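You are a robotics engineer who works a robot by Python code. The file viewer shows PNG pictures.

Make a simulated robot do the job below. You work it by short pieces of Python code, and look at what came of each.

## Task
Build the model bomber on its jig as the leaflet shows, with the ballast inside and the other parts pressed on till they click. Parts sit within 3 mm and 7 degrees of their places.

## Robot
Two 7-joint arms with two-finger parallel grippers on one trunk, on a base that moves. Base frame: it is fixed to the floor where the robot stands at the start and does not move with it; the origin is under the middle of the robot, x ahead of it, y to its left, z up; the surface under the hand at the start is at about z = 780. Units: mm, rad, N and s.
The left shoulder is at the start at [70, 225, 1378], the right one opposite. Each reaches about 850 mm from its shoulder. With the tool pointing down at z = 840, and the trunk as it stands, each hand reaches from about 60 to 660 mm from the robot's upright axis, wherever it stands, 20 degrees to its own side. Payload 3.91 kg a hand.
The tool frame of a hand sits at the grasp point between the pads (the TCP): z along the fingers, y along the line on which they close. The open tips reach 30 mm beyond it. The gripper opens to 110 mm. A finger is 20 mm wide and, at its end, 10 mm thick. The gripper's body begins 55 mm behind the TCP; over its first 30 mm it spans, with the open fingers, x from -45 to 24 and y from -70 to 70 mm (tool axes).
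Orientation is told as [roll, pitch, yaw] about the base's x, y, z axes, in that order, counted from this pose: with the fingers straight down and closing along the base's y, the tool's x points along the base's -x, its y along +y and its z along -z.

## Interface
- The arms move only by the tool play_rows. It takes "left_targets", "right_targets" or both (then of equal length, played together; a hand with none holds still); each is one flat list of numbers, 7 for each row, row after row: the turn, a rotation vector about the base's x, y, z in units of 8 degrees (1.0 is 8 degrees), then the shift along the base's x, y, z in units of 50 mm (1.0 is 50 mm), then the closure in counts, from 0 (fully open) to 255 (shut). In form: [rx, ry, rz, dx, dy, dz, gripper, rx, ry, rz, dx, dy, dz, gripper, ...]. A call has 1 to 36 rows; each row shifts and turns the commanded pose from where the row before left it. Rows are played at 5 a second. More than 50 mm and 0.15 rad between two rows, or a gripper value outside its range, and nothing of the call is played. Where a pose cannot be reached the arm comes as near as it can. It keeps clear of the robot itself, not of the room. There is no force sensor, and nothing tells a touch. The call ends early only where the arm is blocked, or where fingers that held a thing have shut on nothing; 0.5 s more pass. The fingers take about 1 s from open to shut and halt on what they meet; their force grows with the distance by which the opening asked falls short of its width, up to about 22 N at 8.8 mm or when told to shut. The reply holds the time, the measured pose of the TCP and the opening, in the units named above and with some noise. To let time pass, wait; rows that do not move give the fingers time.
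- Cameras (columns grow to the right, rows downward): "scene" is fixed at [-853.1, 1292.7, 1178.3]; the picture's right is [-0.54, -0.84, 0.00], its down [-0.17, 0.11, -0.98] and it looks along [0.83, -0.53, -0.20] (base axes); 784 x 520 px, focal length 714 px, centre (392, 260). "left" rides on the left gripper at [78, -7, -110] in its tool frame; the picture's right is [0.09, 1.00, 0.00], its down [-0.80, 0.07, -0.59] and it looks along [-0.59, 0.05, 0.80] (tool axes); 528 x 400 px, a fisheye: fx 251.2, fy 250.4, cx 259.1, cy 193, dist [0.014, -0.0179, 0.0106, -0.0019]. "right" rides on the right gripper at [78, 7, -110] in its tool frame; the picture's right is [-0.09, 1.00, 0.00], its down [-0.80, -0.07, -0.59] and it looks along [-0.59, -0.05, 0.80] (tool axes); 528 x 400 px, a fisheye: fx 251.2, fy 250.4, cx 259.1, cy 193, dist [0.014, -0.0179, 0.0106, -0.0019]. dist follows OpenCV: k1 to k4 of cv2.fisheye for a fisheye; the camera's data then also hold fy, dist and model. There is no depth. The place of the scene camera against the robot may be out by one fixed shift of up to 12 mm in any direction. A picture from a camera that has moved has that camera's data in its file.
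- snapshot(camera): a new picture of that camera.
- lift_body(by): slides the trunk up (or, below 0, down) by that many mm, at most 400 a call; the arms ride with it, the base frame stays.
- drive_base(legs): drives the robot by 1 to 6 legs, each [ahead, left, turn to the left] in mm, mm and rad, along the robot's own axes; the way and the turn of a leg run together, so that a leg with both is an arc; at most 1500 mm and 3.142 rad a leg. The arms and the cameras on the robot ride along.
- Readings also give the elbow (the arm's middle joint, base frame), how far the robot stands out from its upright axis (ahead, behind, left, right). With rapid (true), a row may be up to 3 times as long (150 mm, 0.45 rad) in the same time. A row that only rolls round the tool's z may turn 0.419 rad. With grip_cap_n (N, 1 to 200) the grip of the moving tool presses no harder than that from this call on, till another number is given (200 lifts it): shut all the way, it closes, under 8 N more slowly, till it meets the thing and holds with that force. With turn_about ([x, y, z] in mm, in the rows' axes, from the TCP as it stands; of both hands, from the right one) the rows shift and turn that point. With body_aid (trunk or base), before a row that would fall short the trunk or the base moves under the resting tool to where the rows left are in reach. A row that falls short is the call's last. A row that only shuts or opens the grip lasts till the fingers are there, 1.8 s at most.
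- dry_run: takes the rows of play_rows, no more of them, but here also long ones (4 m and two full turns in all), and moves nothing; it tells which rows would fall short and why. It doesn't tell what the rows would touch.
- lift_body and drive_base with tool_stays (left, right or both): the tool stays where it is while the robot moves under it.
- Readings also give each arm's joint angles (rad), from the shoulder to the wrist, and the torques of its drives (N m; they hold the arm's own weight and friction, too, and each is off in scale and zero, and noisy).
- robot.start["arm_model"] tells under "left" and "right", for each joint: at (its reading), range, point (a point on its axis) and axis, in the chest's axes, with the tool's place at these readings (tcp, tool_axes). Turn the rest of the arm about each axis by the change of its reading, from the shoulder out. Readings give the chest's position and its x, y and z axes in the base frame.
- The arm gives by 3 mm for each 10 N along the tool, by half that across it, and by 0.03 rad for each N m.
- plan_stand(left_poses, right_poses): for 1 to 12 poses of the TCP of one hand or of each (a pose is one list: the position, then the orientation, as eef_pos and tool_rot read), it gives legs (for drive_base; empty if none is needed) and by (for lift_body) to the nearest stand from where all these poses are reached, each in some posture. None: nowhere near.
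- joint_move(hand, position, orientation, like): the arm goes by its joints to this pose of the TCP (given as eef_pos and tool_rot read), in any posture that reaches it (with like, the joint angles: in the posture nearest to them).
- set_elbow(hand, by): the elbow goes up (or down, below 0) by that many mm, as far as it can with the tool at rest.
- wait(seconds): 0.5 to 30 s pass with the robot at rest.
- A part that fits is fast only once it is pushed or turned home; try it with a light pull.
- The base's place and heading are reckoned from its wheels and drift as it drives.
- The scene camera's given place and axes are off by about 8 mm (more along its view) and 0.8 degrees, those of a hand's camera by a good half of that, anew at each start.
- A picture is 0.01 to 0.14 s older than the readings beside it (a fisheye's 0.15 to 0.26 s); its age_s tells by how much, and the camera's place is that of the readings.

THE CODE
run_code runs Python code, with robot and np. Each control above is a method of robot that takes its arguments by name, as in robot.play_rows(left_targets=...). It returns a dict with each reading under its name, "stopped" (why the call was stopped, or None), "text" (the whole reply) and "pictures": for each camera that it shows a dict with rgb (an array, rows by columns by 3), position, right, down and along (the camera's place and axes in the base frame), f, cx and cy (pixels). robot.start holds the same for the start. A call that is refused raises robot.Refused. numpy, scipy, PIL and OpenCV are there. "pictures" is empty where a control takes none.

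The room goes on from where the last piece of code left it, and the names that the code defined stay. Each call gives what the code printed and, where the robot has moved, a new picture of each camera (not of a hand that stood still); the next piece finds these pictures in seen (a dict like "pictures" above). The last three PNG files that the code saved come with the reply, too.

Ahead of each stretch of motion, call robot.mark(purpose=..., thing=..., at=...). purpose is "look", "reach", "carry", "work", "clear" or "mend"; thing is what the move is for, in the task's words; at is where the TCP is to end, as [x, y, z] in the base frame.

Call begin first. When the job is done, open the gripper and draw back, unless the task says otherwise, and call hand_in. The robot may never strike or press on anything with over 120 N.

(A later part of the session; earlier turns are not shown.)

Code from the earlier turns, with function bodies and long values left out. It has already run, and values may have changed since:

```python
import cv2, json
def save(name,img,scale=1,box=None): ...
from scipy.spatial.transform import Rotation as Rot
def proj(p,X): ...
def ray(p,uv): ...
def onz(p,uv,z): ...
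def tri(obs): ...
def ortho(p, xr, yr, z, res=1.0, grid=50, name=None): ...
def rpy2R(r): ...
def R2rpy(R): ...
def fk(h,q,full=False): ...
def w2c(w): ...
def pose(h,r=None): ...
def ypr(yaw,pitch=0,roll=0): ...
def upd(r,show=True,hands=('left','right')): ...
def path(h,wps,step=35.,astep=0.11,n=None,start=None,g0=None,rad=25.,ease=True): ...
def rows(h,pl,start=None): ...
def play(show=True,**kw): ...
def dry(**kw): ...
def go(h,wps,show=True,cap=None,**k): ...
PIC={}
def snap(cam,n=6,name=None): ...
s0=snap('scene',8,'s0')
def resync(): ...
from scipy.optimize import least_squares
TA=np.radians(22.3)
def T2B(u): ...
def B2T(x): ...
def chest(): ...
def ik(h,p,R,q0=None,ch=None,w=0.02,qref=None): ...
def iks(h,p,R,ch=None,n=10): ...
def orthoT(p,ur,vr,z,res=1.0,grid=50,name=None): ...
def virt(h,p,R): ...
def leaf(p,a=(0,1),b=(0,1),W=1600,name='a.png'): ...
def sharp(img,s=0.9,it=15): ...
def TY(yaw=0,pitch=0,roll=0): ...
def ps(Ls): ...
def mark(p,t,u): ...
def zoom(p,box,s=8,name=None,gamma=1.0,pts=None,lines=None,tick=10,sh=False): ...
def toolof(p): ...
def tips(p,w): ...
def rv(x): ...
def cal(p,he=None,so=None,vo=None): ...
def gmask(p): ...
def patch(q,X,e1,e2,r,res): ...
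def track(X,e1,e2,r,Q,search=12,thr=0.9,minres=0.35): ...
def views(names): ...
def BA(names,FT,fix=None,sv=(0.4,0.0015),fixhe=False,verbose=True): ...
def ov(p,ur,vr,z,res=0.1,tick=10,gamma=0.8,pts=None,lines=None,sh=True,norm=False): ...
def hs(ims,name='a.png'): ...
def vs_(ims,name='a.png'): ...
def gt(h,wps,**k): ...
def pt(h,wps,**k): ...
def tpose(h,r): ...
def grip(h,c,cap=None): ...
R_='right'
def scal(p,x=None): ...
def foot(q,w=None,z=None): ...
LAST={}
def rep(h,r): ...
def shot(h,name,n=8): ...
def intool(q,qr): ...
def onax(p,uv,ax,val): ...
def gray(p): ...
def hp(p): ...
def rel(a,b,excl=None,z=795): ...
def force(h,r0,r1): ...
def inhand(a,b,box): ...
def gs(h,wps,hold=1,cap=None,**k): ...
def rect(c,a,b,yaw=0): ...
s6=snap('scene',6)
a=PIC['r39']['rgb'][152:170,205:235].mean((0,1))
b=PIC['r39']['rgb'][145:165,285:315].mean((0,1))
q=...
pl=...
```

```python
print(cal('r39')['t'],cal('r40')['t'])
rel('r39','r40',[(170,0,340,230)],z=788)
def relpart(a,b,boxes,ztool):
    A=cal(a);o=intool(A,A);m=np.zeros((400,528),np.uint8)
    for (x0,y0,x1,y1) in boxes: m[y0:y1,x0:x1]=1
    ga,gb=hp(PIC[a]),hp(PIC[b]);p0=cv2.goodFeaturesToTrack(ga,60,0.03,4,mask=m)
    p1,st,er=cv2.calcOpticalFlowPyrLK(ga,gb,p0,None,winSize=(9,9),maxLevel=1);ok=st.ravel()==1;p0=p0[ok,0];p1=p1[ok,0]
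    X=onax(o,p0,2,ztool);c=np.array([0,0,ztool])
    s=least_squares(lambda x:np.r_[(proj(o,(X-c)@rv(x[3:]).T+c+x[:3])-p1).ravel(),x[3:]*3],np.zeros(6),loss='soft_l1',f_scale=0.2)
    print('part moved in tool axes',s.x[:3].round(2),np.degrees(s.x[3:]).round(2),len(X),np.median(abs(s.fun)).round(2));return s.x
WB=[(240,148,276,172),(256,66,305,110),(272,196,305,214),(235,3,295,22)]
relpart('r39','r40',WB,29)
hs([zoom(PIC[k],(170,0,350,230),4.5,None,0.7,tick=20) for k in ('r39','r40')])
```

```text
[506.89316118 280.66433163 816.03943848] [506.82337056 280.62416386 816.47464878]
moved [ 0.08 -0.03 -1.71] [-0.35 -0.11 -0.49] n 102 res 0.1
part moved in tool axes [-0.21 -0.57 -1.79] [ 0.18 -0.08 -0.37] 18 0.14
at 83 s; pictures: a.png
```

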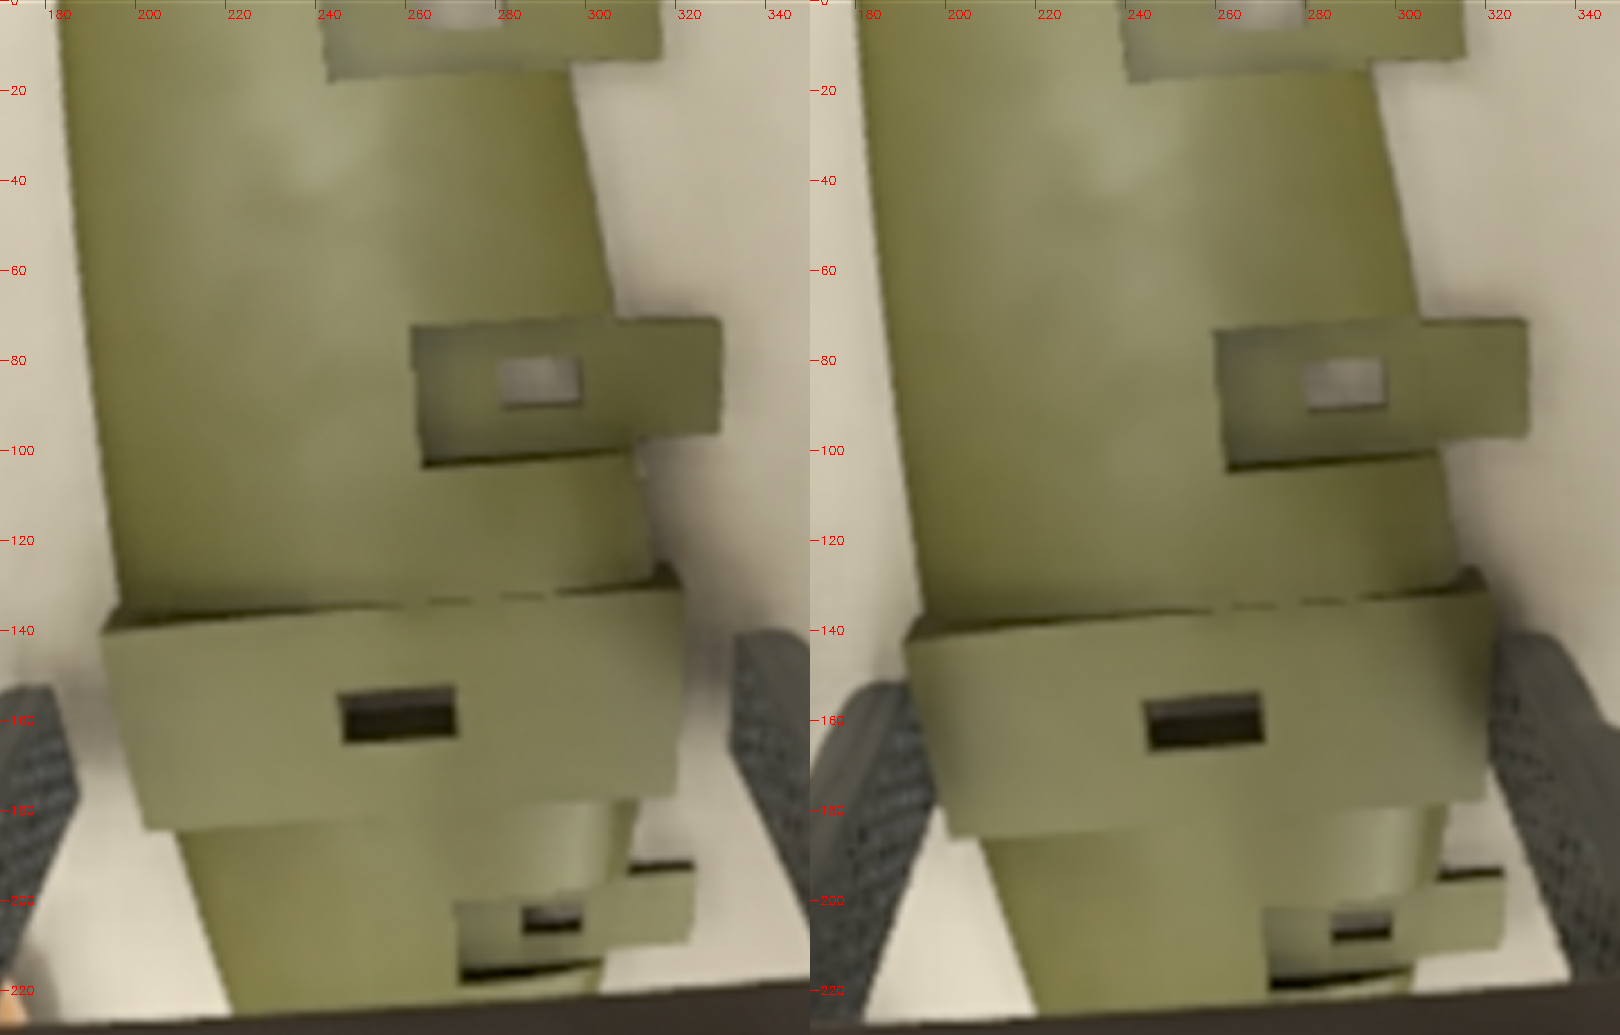

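```python
mark('carry','wing',(407.7,787.7,862))
gs(R_,[((505,281,870),TY(90)),((485,360,915),TY(90)),((412,750,912),TY(90)),((407.7,787.5,895),TY(89.9)),((407.7,787.5,882),TY(89.9))],step=30,rad=15,hold=4)
shot(R_,'r41');q=cal('r41');print(q['t'],np.degrees(R2rpy(q['R'])));FREE=LAST['r']
relpart('r40','r41',WB,27)
hs([ov('r41',(320,510),(745,830),z,0.16) for z in (q['t'][2]-24,836)],'a.png')
s6=snap('scene',6);zoom(s6,(150,280,410,430),6,'b.png',0.8)
```

```text
t 88.4 None right [409.  789.6 882.1] rpy [ 0.29 -0.23 90.29] err [1.3 2.1 0.1] w 79.5 q [ 1.36  0.11 -1.89  1.56 -1.22 -0.21  1.45] tau [15.49, -0.65, 8.62, 1.03, 0.16, 0.11, -0.04]
[408.21069623 788.83422951 882.02709377] [ 0.29044756 -0.25685616 90.31256332]
part moved in tool axes [ 0.06  0.01 -0.32] [ 1.88 -0.92  0.06] 14 0.18
at 88 s; pictures: scene, right, a.png, b.png
```

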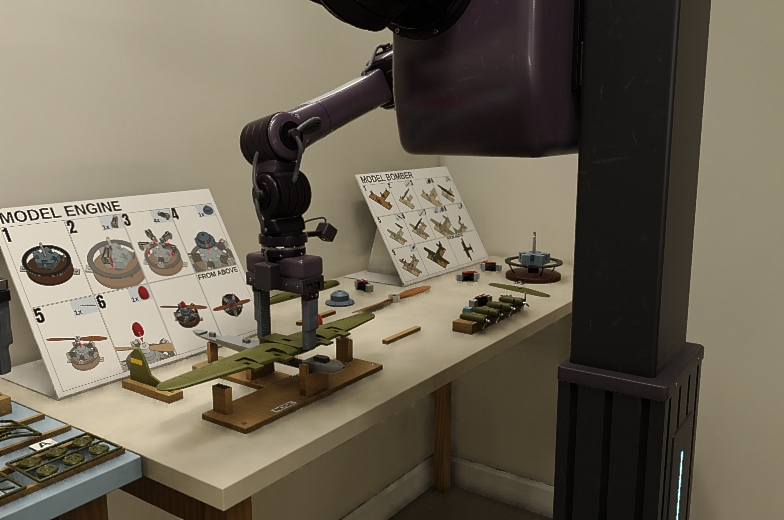

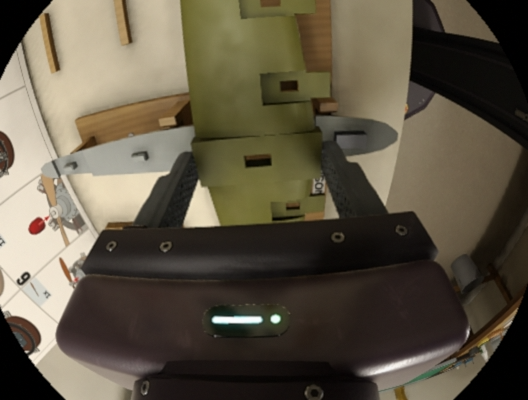

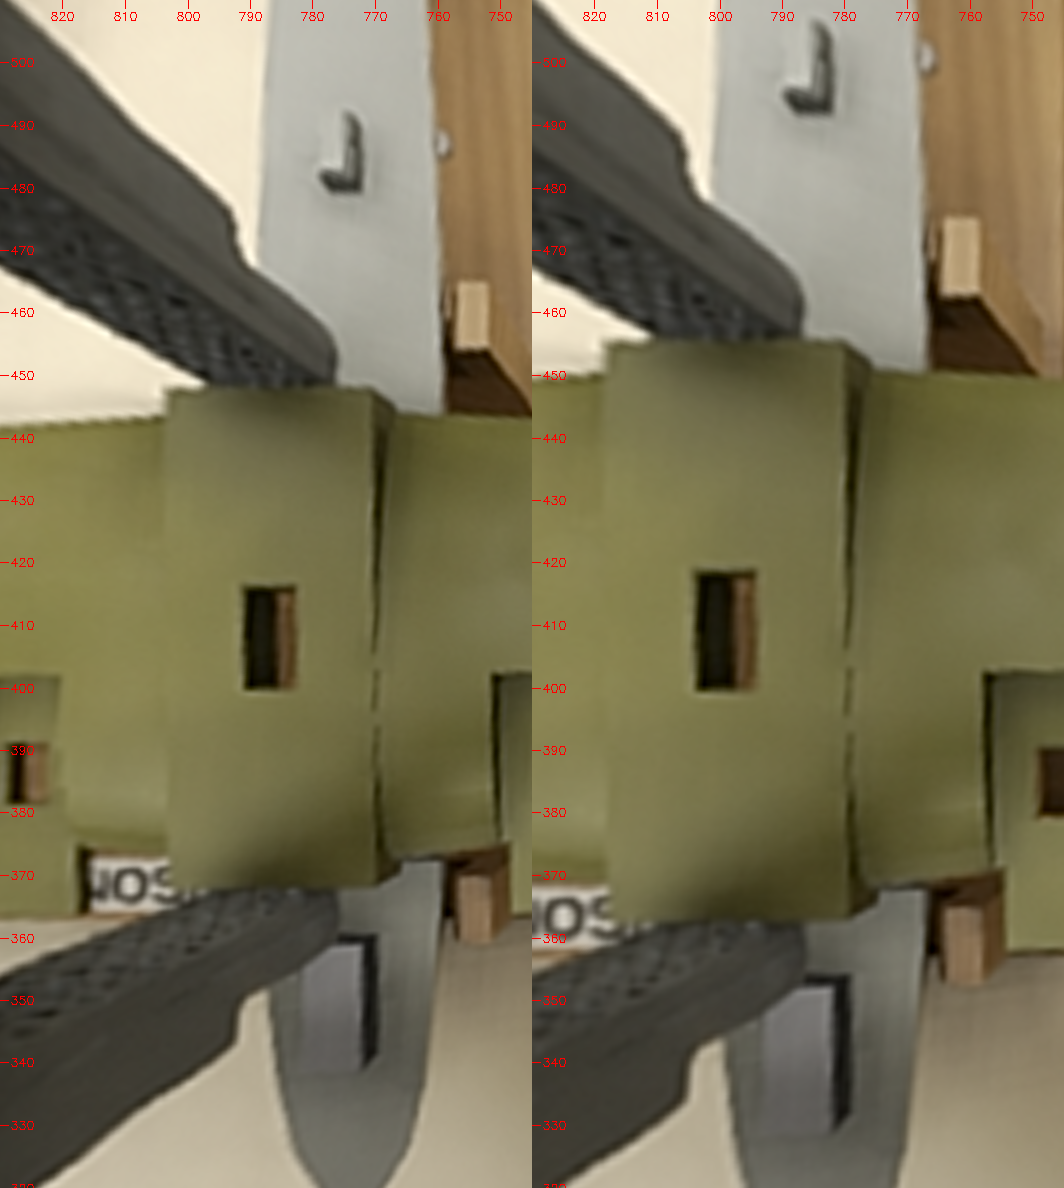

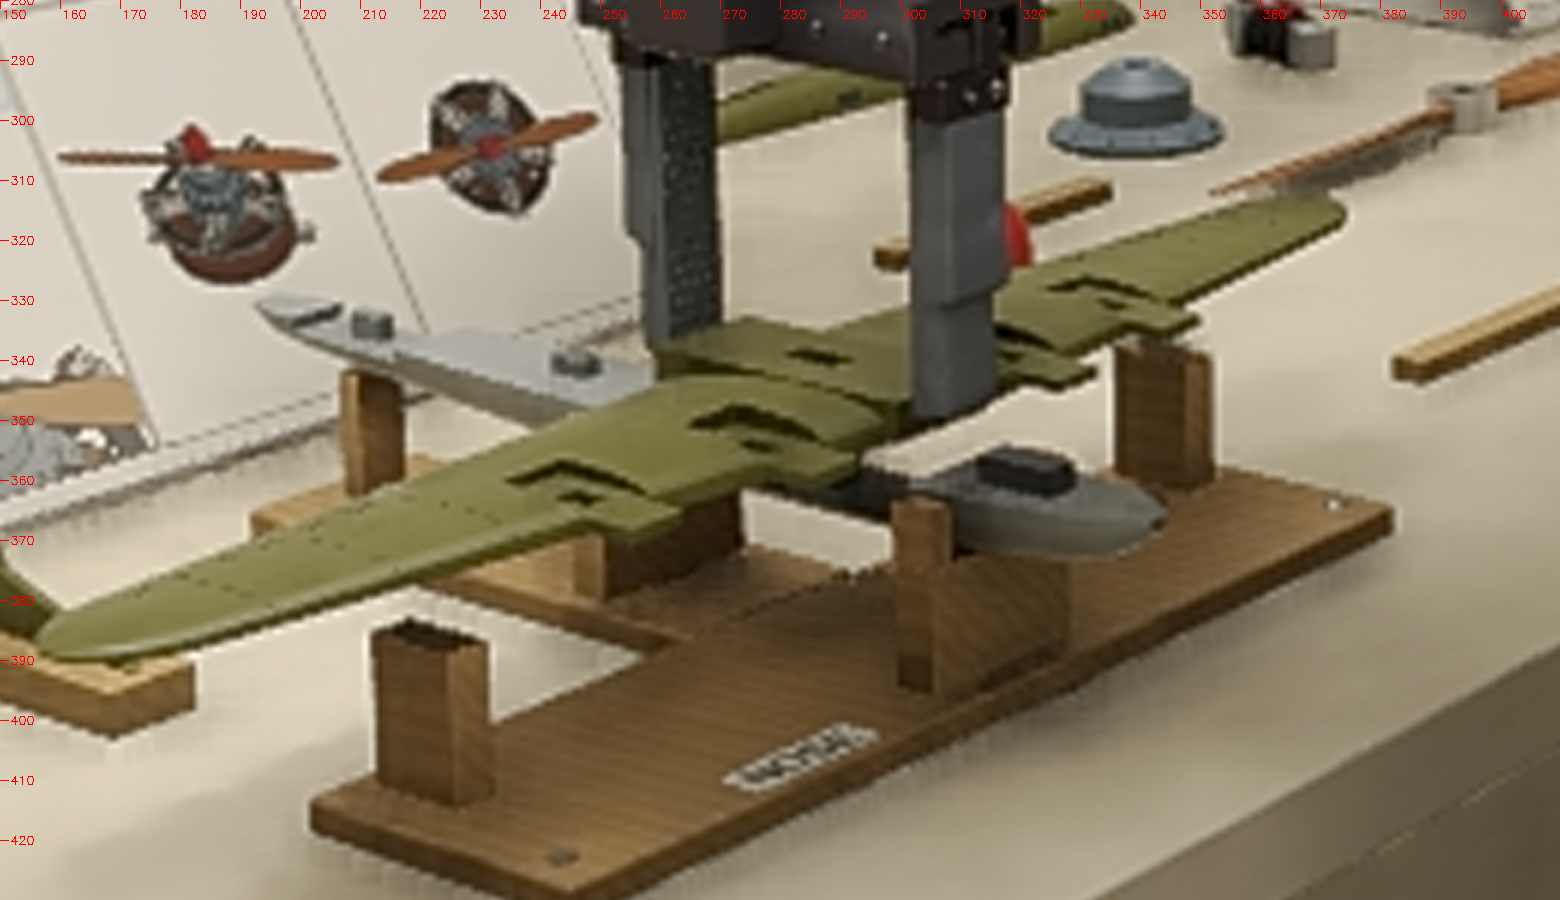

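```python
r=gs(R_,[((408.1,785.6,879),TY(89.7)),((408.1,785.6,866),TY(89.7))],step=3.5,rad=1,hold=3)
shot(R_,'r42');q=cal('r42');print(q['t'],force(R_,FREE,r));WX=[(170,0,340,230)];rel('r41','r42',WX,z=810);relpart('r41','r42',WB,27)
hs([ov('r42',(320,510),(745,830),z,0.16) for z in (q['t'][2]-24,836)],'a.png')
```

```text
t 90.5 None right [409.1 785.6 866.6] rpy [ 0.4  -0.11 89.83] err [1.  0.  0.6] w 79.5 q [ 1.33  0.1  -1.91  1.52 -1.19 -0.22  1.43] tau [15.57, -1.34, 8.66, 0.47, 0.15, -0.08, 0.01]
[409.55898984 785.79849285 866.82949445] [ 0.8  0.3 -0.7]
moved [15.85 -0.38 -5.75] [-0.59  3.34  0.13] n 68 res 3.42
part moved in tool axes [-0.01  0.04  0.37] [-2.17  0.3   0.03] 22 0.19
at 91 s; pictures: scene, right, a.png
```

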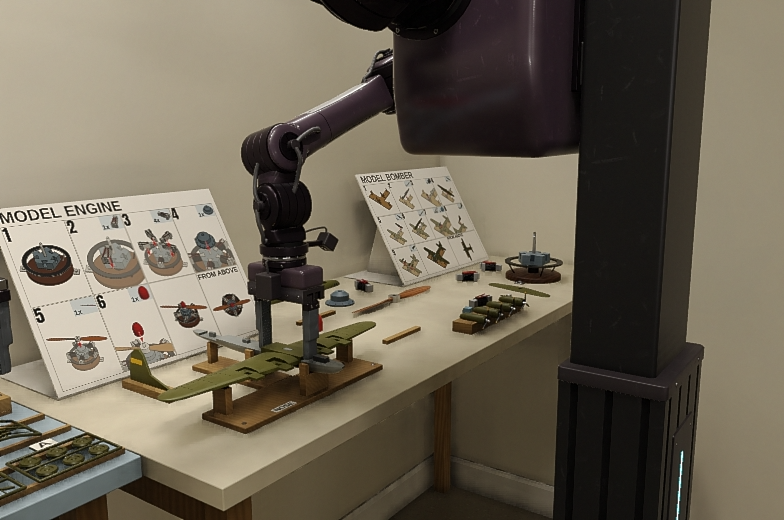

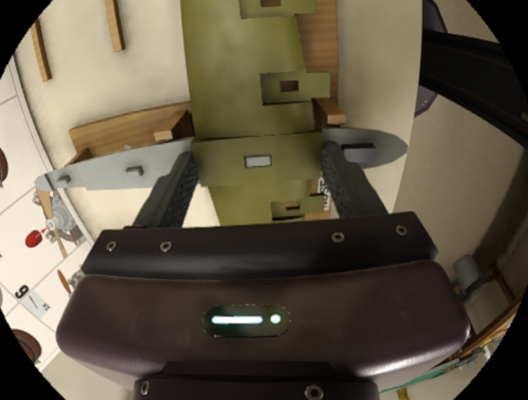

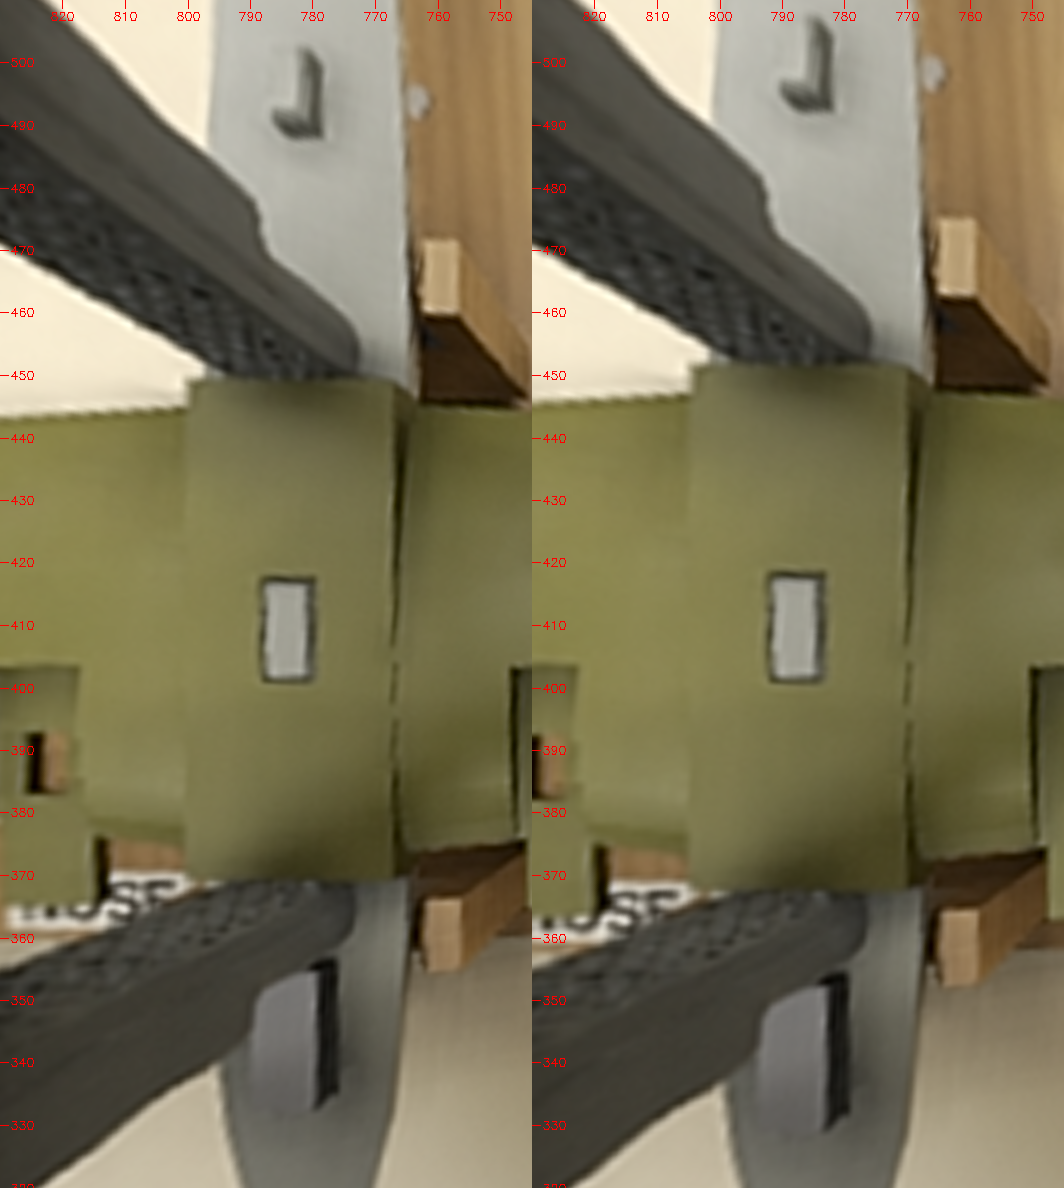

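```python
mark('work','wing',(408.1,785.2,866))
grip(R_,w2c(84.3))
r=gs(R_,[((408.1,785.4,879),TY(89.7))],step=8,hold=0)
pl=[(T2B((408.1,785.2,z)),TY(89.7),w2c(w)) for z,w in ((879,60),(878,44),(876,44),(874,44),(874,44),(874,44),(874,44))]
r=rep(R_,play(False,right=pl));FREE=r
shot(R_,'r43');q=cal('r43');print(q['t'])
hs([ov('r43',(320,510),(745,830),z,0.16,lines=foot(q)) for z in (836,)],'a.png')
s6=snap('scene',6,'s43');zoom(s6,(190,310,380,420),8,'b.png',0.8)
```

```text
t 91.4 None right [410.1 785.3 867.9] rpy [ 0.11 -0.4  89.77] err [ 2.  -0.3  1.9] w 84.5 q [ 1.33  0.11 -1.91  1.53 -1.18 -0.23  1.43] tau [14.58, -1.19, 8.3, 1.15, 0.08, 0.12, -0.04]
t 92.3 None right [408.4 786.6 878.7] rpy [ 0.11 -0.4  89.66] err [ 0.3  1.2 -0.3] w 84.5 q [ 1.35  0.12 -1.89  1.56 -1.21 -0.22  1.45] tau [15.45, -1.44, 8.64, 1.08, 0.05, 0.22, -0.01]
t 94.5 None right [409.8 785.  875.8] rpy [ 0.11 -0.23 89.66] err [ 1.7 -0.2  1.8] w 43.5 q [ 1.34  0.12 -1.9   1.55 -1.2  -0.22  1.44] tau [15.33, -0.75, 8.47, 0.86, 0.12, 0.14, -0.02]
[409.65360846 784.77898495 875.23202352]
at 95 s; pictures: scene, right, a.png, b.png
```

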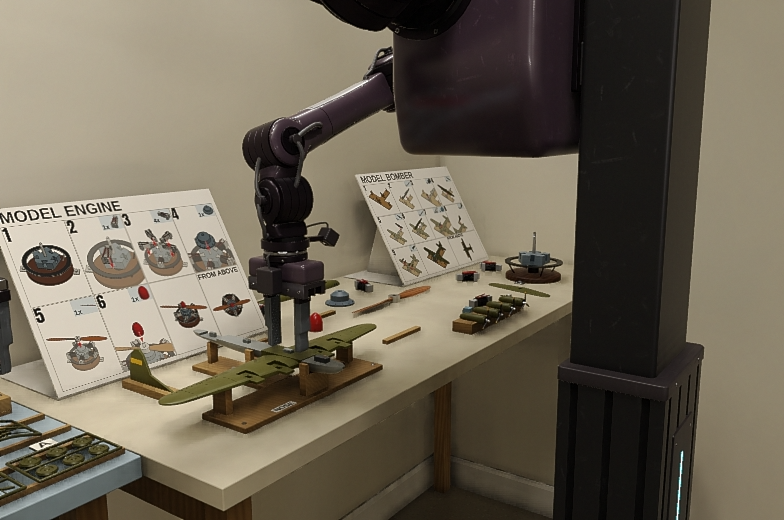

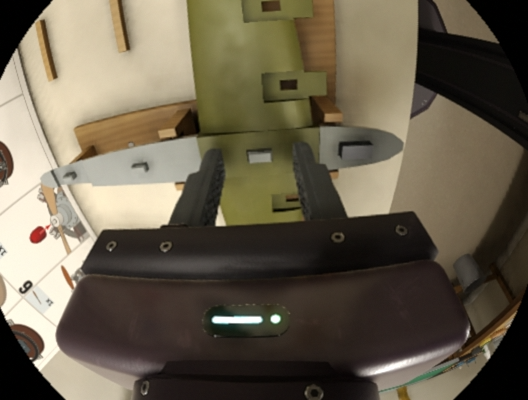

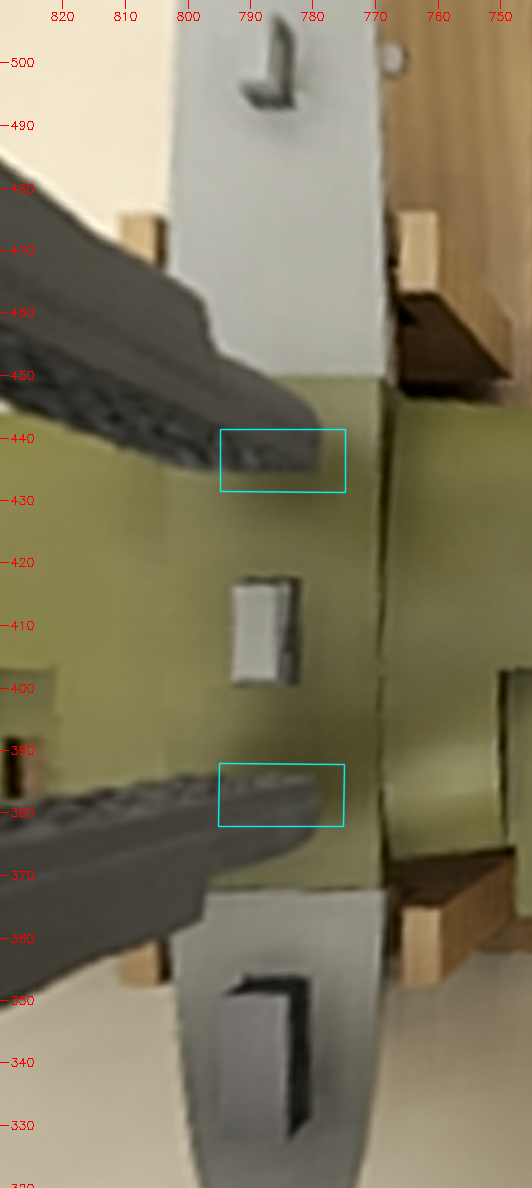

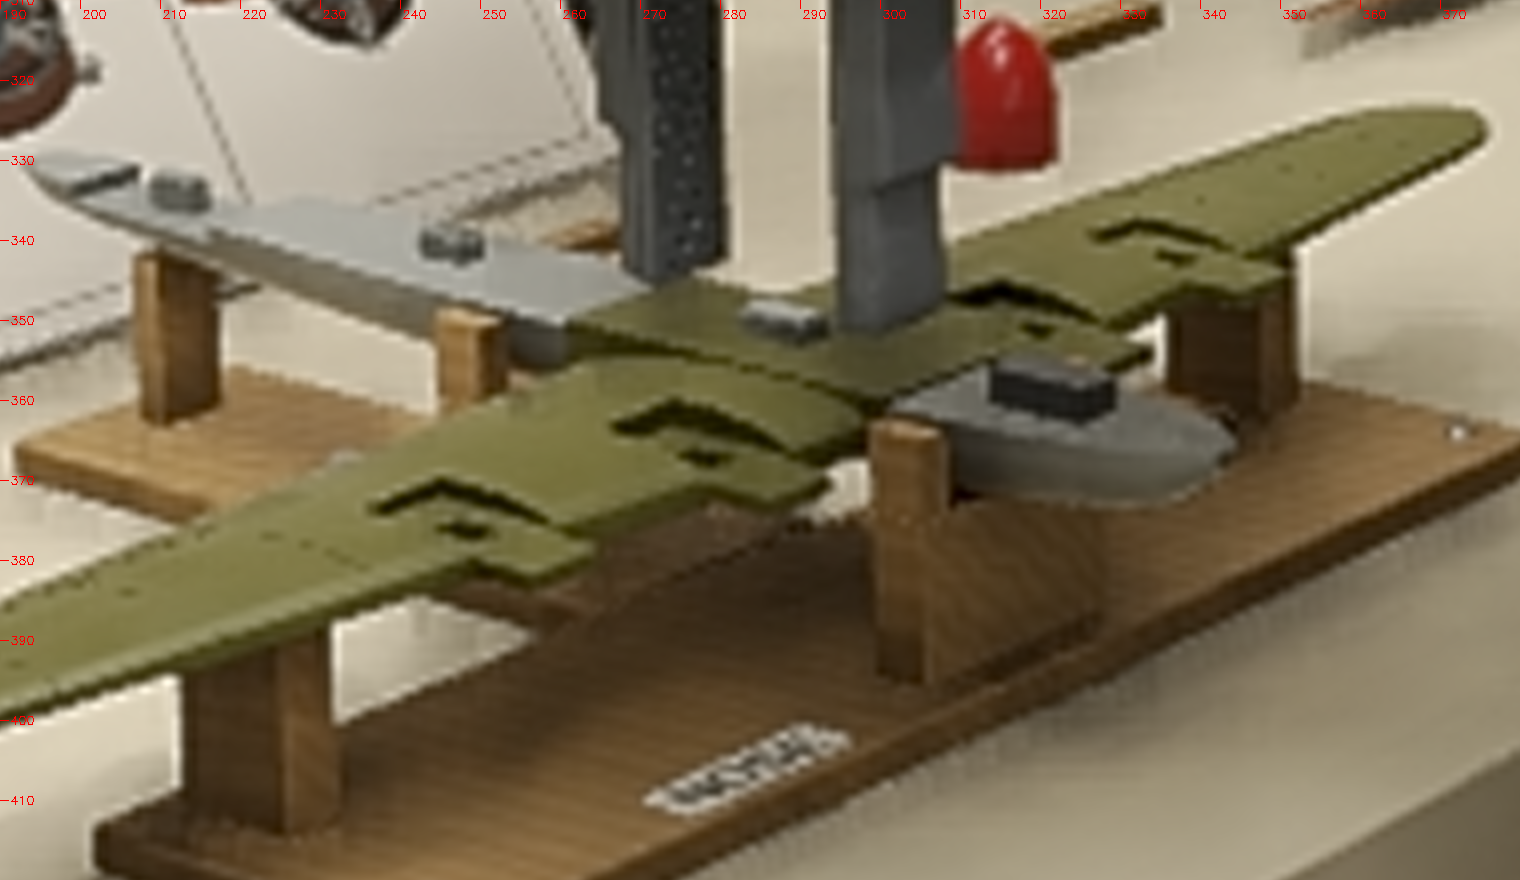

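```python
def sshift(a,b,box):
    x0,y0,x1,y1=box;A=PIC[a]['rgb'].mean(2)[y0:y1,x0:x1].astype(np.float32);B=PIC[b]['rgb'].mean(2).astype(np.float32)
    M=np.array([[1,0,x0],[0,1,y0]],np.float32)
    try:
        c,M=cv2.findTransformECC(A,B,M,cv2.MOTION_TRANSLATION,(3,100,1e-6),None,1);return (M[:,2]-[x0,y0]).round(2)
    except Exception: return None
for i,z in enumerate((864.5,856)):
    r=gs(R_,[((408.1,785.2,z),TY(89.7))],step=3.5,hold=2);k='s44%d'%i;snap('scene',6,k);shot(R_,'r44%d'%i,6)
    print('F',force(R_,FREE,r),'tips',sshift('s43',k,(156,394,185,409)),sshift('s43',k,(355,320,380,334)),'recess',sshift('s43',k,(233,367,264,380)),'tail',sshift('s43',k,(188,326,218,339)))
hs([ov(k,(350,470),(745,810),836,0.125) for k in ('r43','r440','r441')],'a.png')
```

```text
t 96.0 None right [410.  784.8 866.7] rpy [ 0.11 -0.11 89.66] err [ 1.9 -0.4  2.2] w 43.5 q [ 1.32  0.11 -1.91  1.53 -1.19 -0.23  1.43] tau [14.61, -1.4, 7.8, 0.84, 0.29, 0.02, -0.01]
F [ 0.1  0.8 -3. ] tips [0.36 0.64] [0.09 0.8 ] recess [0.25 0.78] tail [0. 0.]
t 97.3 None right [410.  784.9 866.6] rpy [ 0.11 -0.11 89.71] err [ 1.9 -0.3 10.6] w 43.5 q [ 1.32  0.1  -1.91  1.51 -1.19 -0.22  1.42] tau [9.36, -0.03, 3.26, -1.57, 1.22, -0.65, -0.03]
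F [  4.1   3.8 -25.1] tips [0.31 0.81] [0.07 0.77] recess [0.07 0.83] tail [-0.02  0.02]
at 97 s; pictures: scene, right, a.png
```

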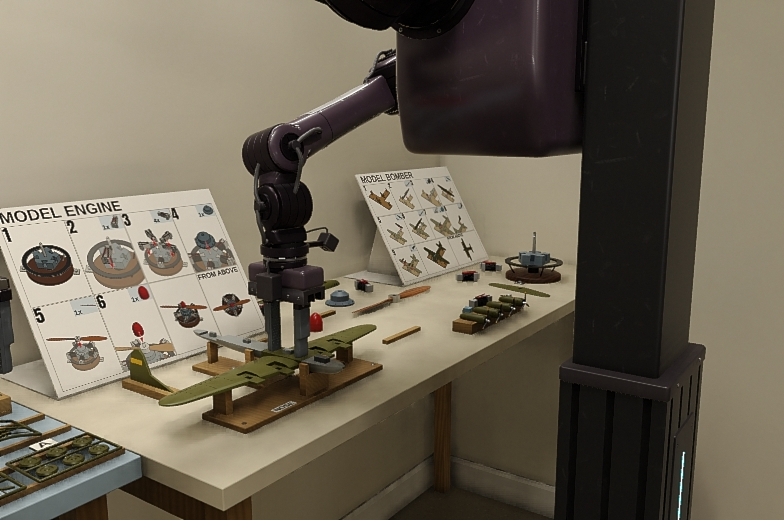

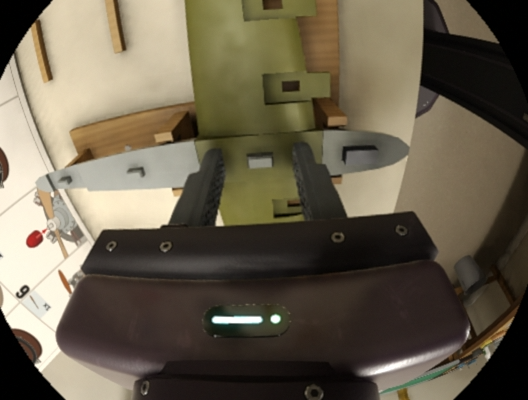

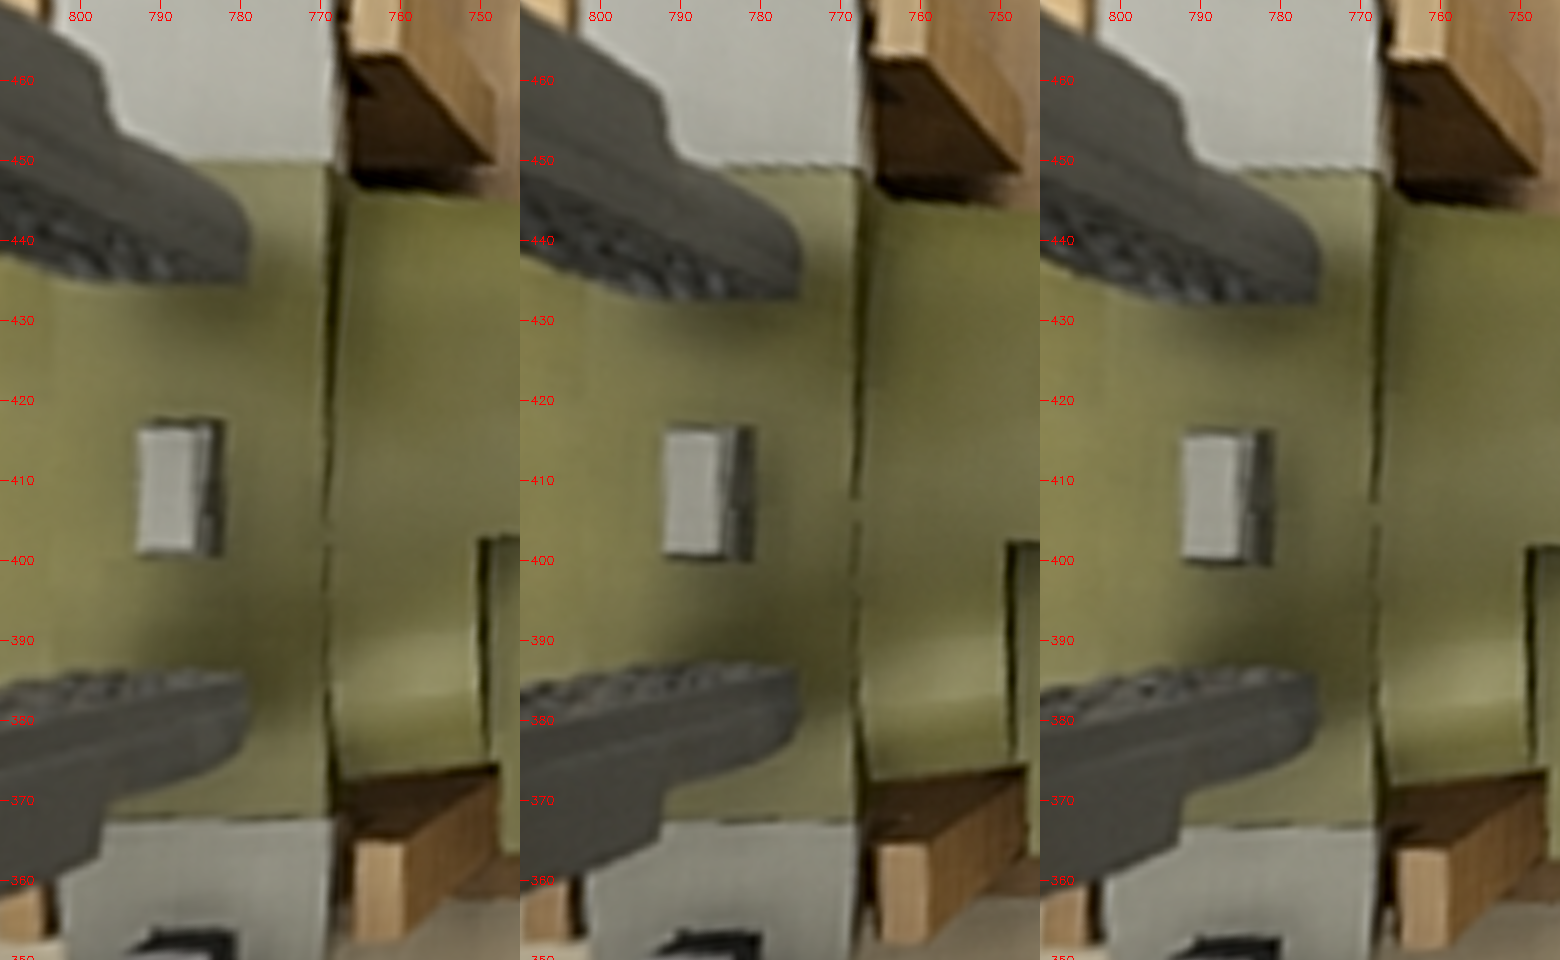

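```python
mark('clear','wing',(420,740,925))
gs(R_,[((408,785,895),TY(90)),((420,735,925),TY(100),w2c(56))],step=28,rad=12,hold=4);shot(R_,'r45');snap('scene',6,'s45')
k='s45';print('tips',sshift('s43',k,(156,394,185,409)),sshift('s43',k,(355,320,380,334)),'recess',sshift('s43',k,(233,367,264,380)))
q=scal(s0)
def f(X):
    o=[]
    for (c,a,uv) in [((4.3,2.9),0,(690,480)),((3.6,3.9),0.4,(713,480)),((-85.9,221.7),0.398,(688,480)),((-258.7,709.2),0.394,(556,480))]:
        Y=B2T(Rot.from_euler('z',a).apply(np.r_[X,0])+np.r_[c,0]);d=ray(q,uv);w=Y-q['position'];o.append((w[0]*d[1]-w[1]*d[0])/np.hypot(*d[:2]))
    return o
s=least_squares(f,[-50,60]);print('column corner',s.x,s.fun)
def chs(u0,v0,hd=0,z=1317): return T2B((u0,v0,z)),Rot.from_euler('z',TA+np.radians(hd)).as_matrix()
for st in [(250,640,0,1317),(250,620,0,1280),(230,620,10,1317)]:
    print(st)
    for nm,p,y in [('tp pick',(404,-7,811),168),('tp above',(404,-7,910),168),('tp place',(576,785,866),90),('tp place up',(576,785,910),90),('uh pick',(811,325,812),90),('uh up',(811,325,900),90)]:
        q_,e,m,el=ik('right',T2B(p),TY(y),q0=[1.3,0.6,-1.9,1.3,-1.1,0,0],ch=chs(*st),qref=np.array([1.3,0.6,-1.9,1.3,-1.1,0,0]),w=0.01);print('  ',nm,q_.round(2),round(e,1))
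```

```text
t 99.2 None right [423.2 735.7 926.4] rpy [  0.06  -0.29 100.03] err [3.2 0.7 1.4] w 55.7 q [ 1.47  0.29 -1.88  1.74 -1.25 -0.15  1.27] tau [14.79, -0.47, 8.58, 0.35, 0.1, 0.08, 0.01]
tips [0.34 0.82] [0.06 0.57] recess [0.1 0.8]
column corner [-66.43508004  86.65952995] [-1.77707406 -1.11557448 -0.76060575  3.57464372]
(250, 640, 0, 1317)
   tp pick [ 0.97  1.68 -2.1   1.37 -0.46  0.24 -1.54] 0.0
   tp above [ 0.96  1.96 -1.78  1.59 -0.79  0.2  -1.67] 0.0
   tp place [ 1.11 -0.25 -1.73  1.19 -1.36 -0.39  1.43] 0.0
   tp place up [ 1.22 -0.24 -1.71  1.3  -1.43 -0.31  1.54] 0.0
   uh pick [ 1.21  0.52 -1.81  0.79 -1.05  0.06  0.32] 0.0
   uh up [ 1.37  0.67 -1.78  1.06 -1.21  0.02  0.41] 0.0
(250, 620, 0, 1280)
   tp pick [ 0.95  1.82 -1.96  1.54 -0.59  0.16 -1.58] 0.0
   tp above [ 1.    2.07 -1.7   1.72 -0.9   0.16 -1.66] 0.0
   tp place [ 1.19 -0.31 -1.71  1.19 -1.41 -0.32  1.5 ] 0.0
   tp place up [ 1.31 -0.31 -1.69  1.28 -1.47 -0.22  1.59] 0.0
   uh pick [ 1.27  0.57 -1.79  0.94 -1.12  0.01  0.4 ] 0.0
   uh up [ 1.44  0.68 -1.76  1.15 -1.28  0.02  0.48] 0.0
(230, 620, 10, 1317)
   tp pick [ 0.84  1.77 -2.22  1.43 -0.21  0.27 -1.37] 0.0
   tp above [ 0.83  2.1  -1.91  1.65 -0.54  0.27 -1.55] 0.0
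   tp place [ 1.14 -0.11 -1.7   1.23 -1.35 -0.38  1.5 ] 0.0
   tp place up [ 1.24 -0.1  -1.69  1.33 -1.42 -0.3   1.6 ] 0.0
   uh pick [ 1.18  0.76 -1.78  0.95 -1.02  0.03  0.41] 0.0
   uh up [ 1.36  0.9  -1.77  1.19 -1.19  0.01  0.48] 0.0
at 99 s; pictures: scene, right
```

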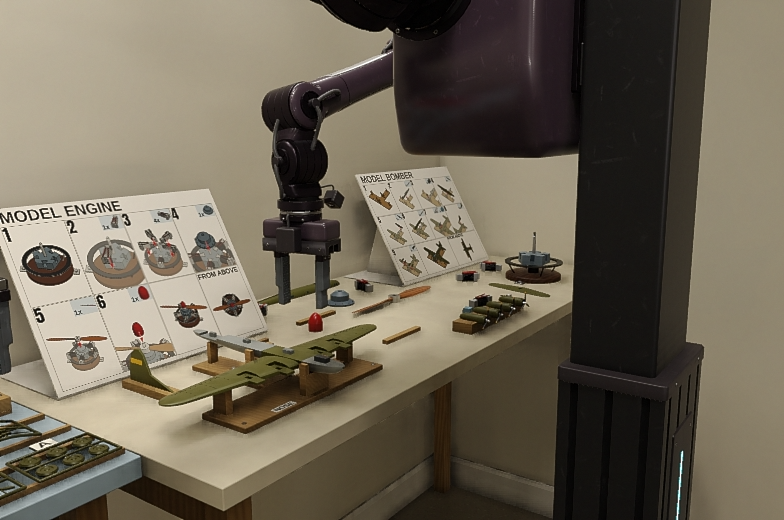

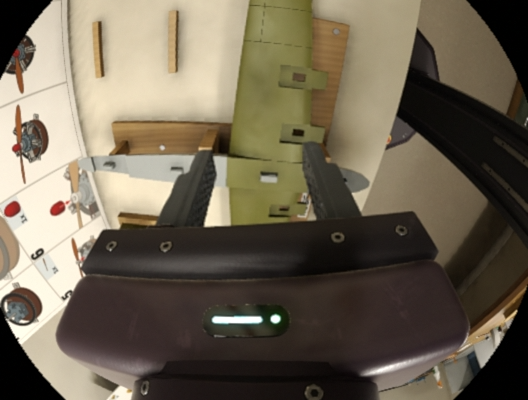

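```python
mark('reach','tailplane',(405,-7,811))
r=robot.drive_base(legs=[[182,-146,0.17]]);upd(r,False);resync();STAND=5;LAST['r']=r
print(r['time'],r['stopped'],B2T(r['chest position']),r['robot x, y, heading'],B2T(r['right_eef_pos']),B2T(r['left_eef_pos']),np.degrees(r['right_tool_rot']))
shot(R_,'r46')
W2=[((430,60,905),TY(160),w2c(64)),((405,-7,875),TY(168)),((405,-7,840),TY(168))]
dry(right=pt(R_,W2+[((405,-7,810),TY(168))],step=42))
hs([ov(k,(480,640),(750,820),836.5,0.14) for k in ('r45','r46')],'a.png')
```

```text
101.6 None [ 222.57985263  627.03697594 1316.1       ] [-38.2, 660.1, 0.569] [610.09200302 676.92418176 925.9       ] [ 503.10885745 1184.8040756   956.8       ] [  0.11459156  -0.2864789  132.46784223]
every row is in reach
at 102 s; pictures: scene, right, left, a.png
```

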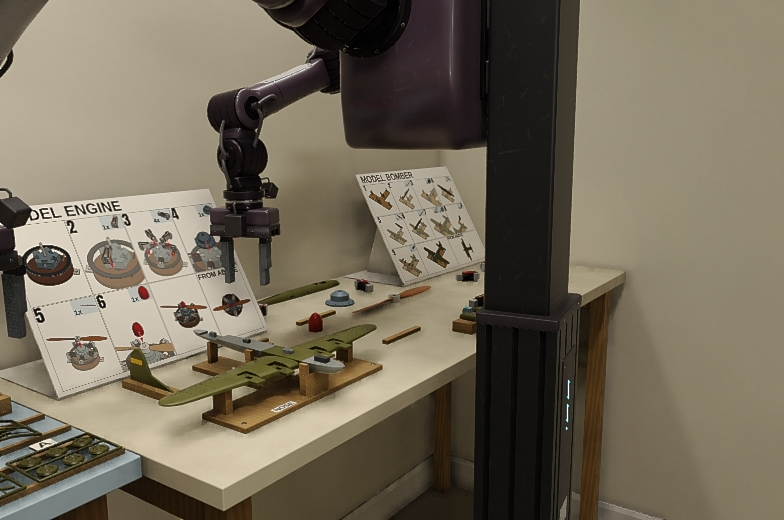

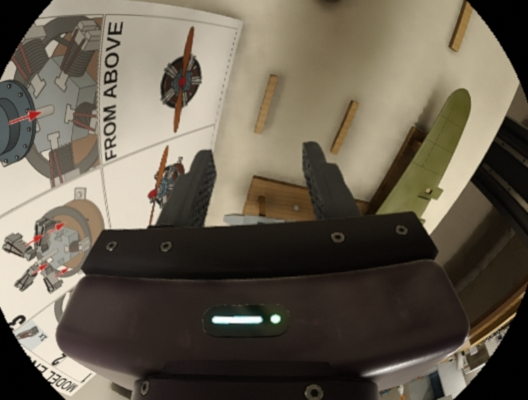

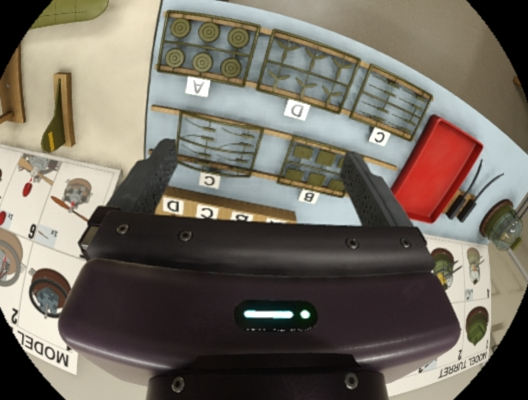

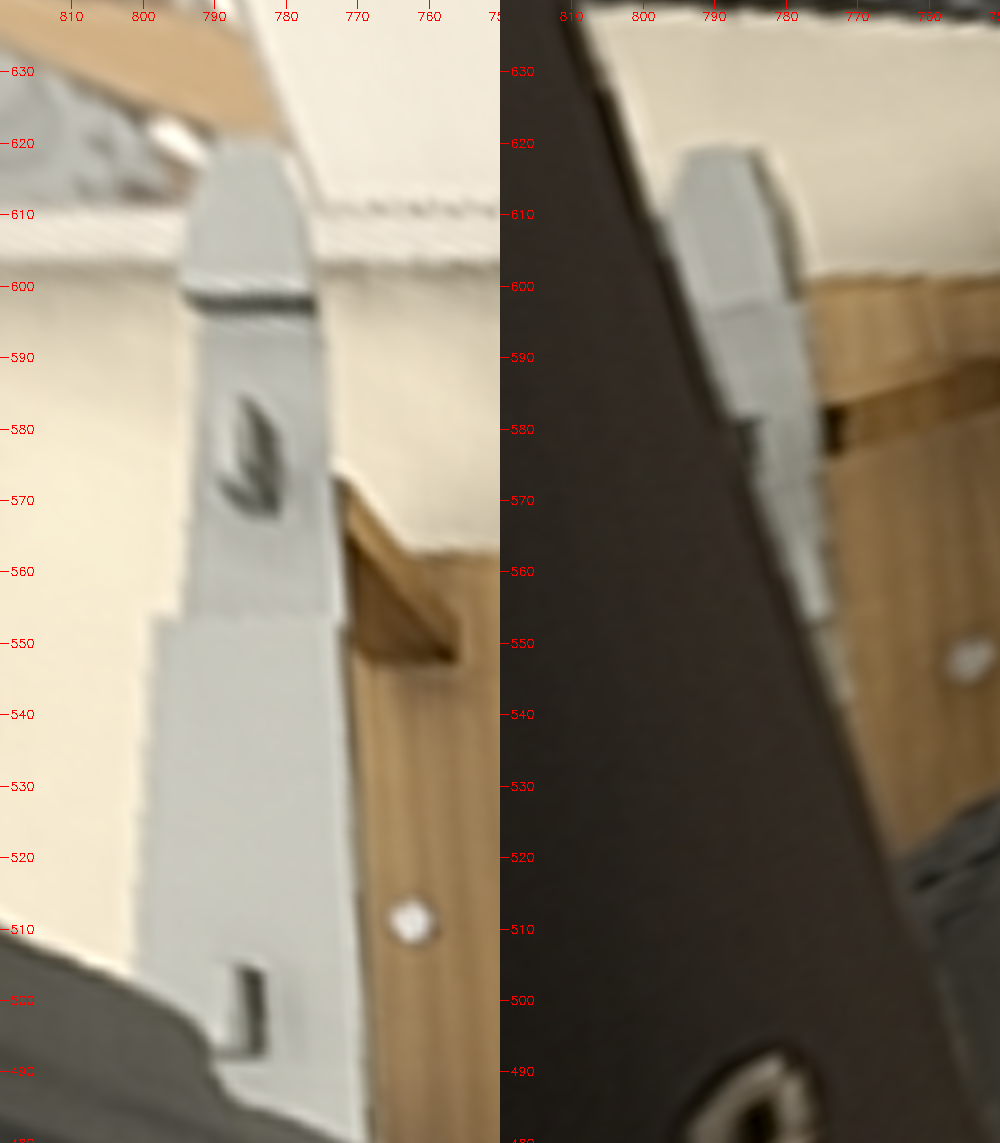

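```python
gs(R_,W2,step=42,rad=15,hold=4);shot(R_,'r47');q=cal('r47');print(q['t'],np.degrees(R2rpy(q['R'])));FREE=LAST['r']
hs([ov(k,(315,500),(-55,45),z,0.16,lines=foot(q)) for k,z in (('r12',784),('r47',784))],'a.png')
zoom(s0,(480,275,560,305),16,'b.png',0.7);
```

```text
t 107.2 None right [404.1  -7.7 839.6] rpy [ -0.17   0.06 168.22] err [-0.9 -0.7 -0.4] w 64.3 q [ 1.43  2.01 -2.36  1.41 -0.66  0.19 -1.71] tau [-3.63, 3.2, 6.2, -2.23, 0.05, 0.04, -0.02]
[404.39698244  -8.26446629 839.15194111] [ -0.20227603   0.0380084  168.17463563]
at 107 s; pictures: scene, right, a.png, b.png
```

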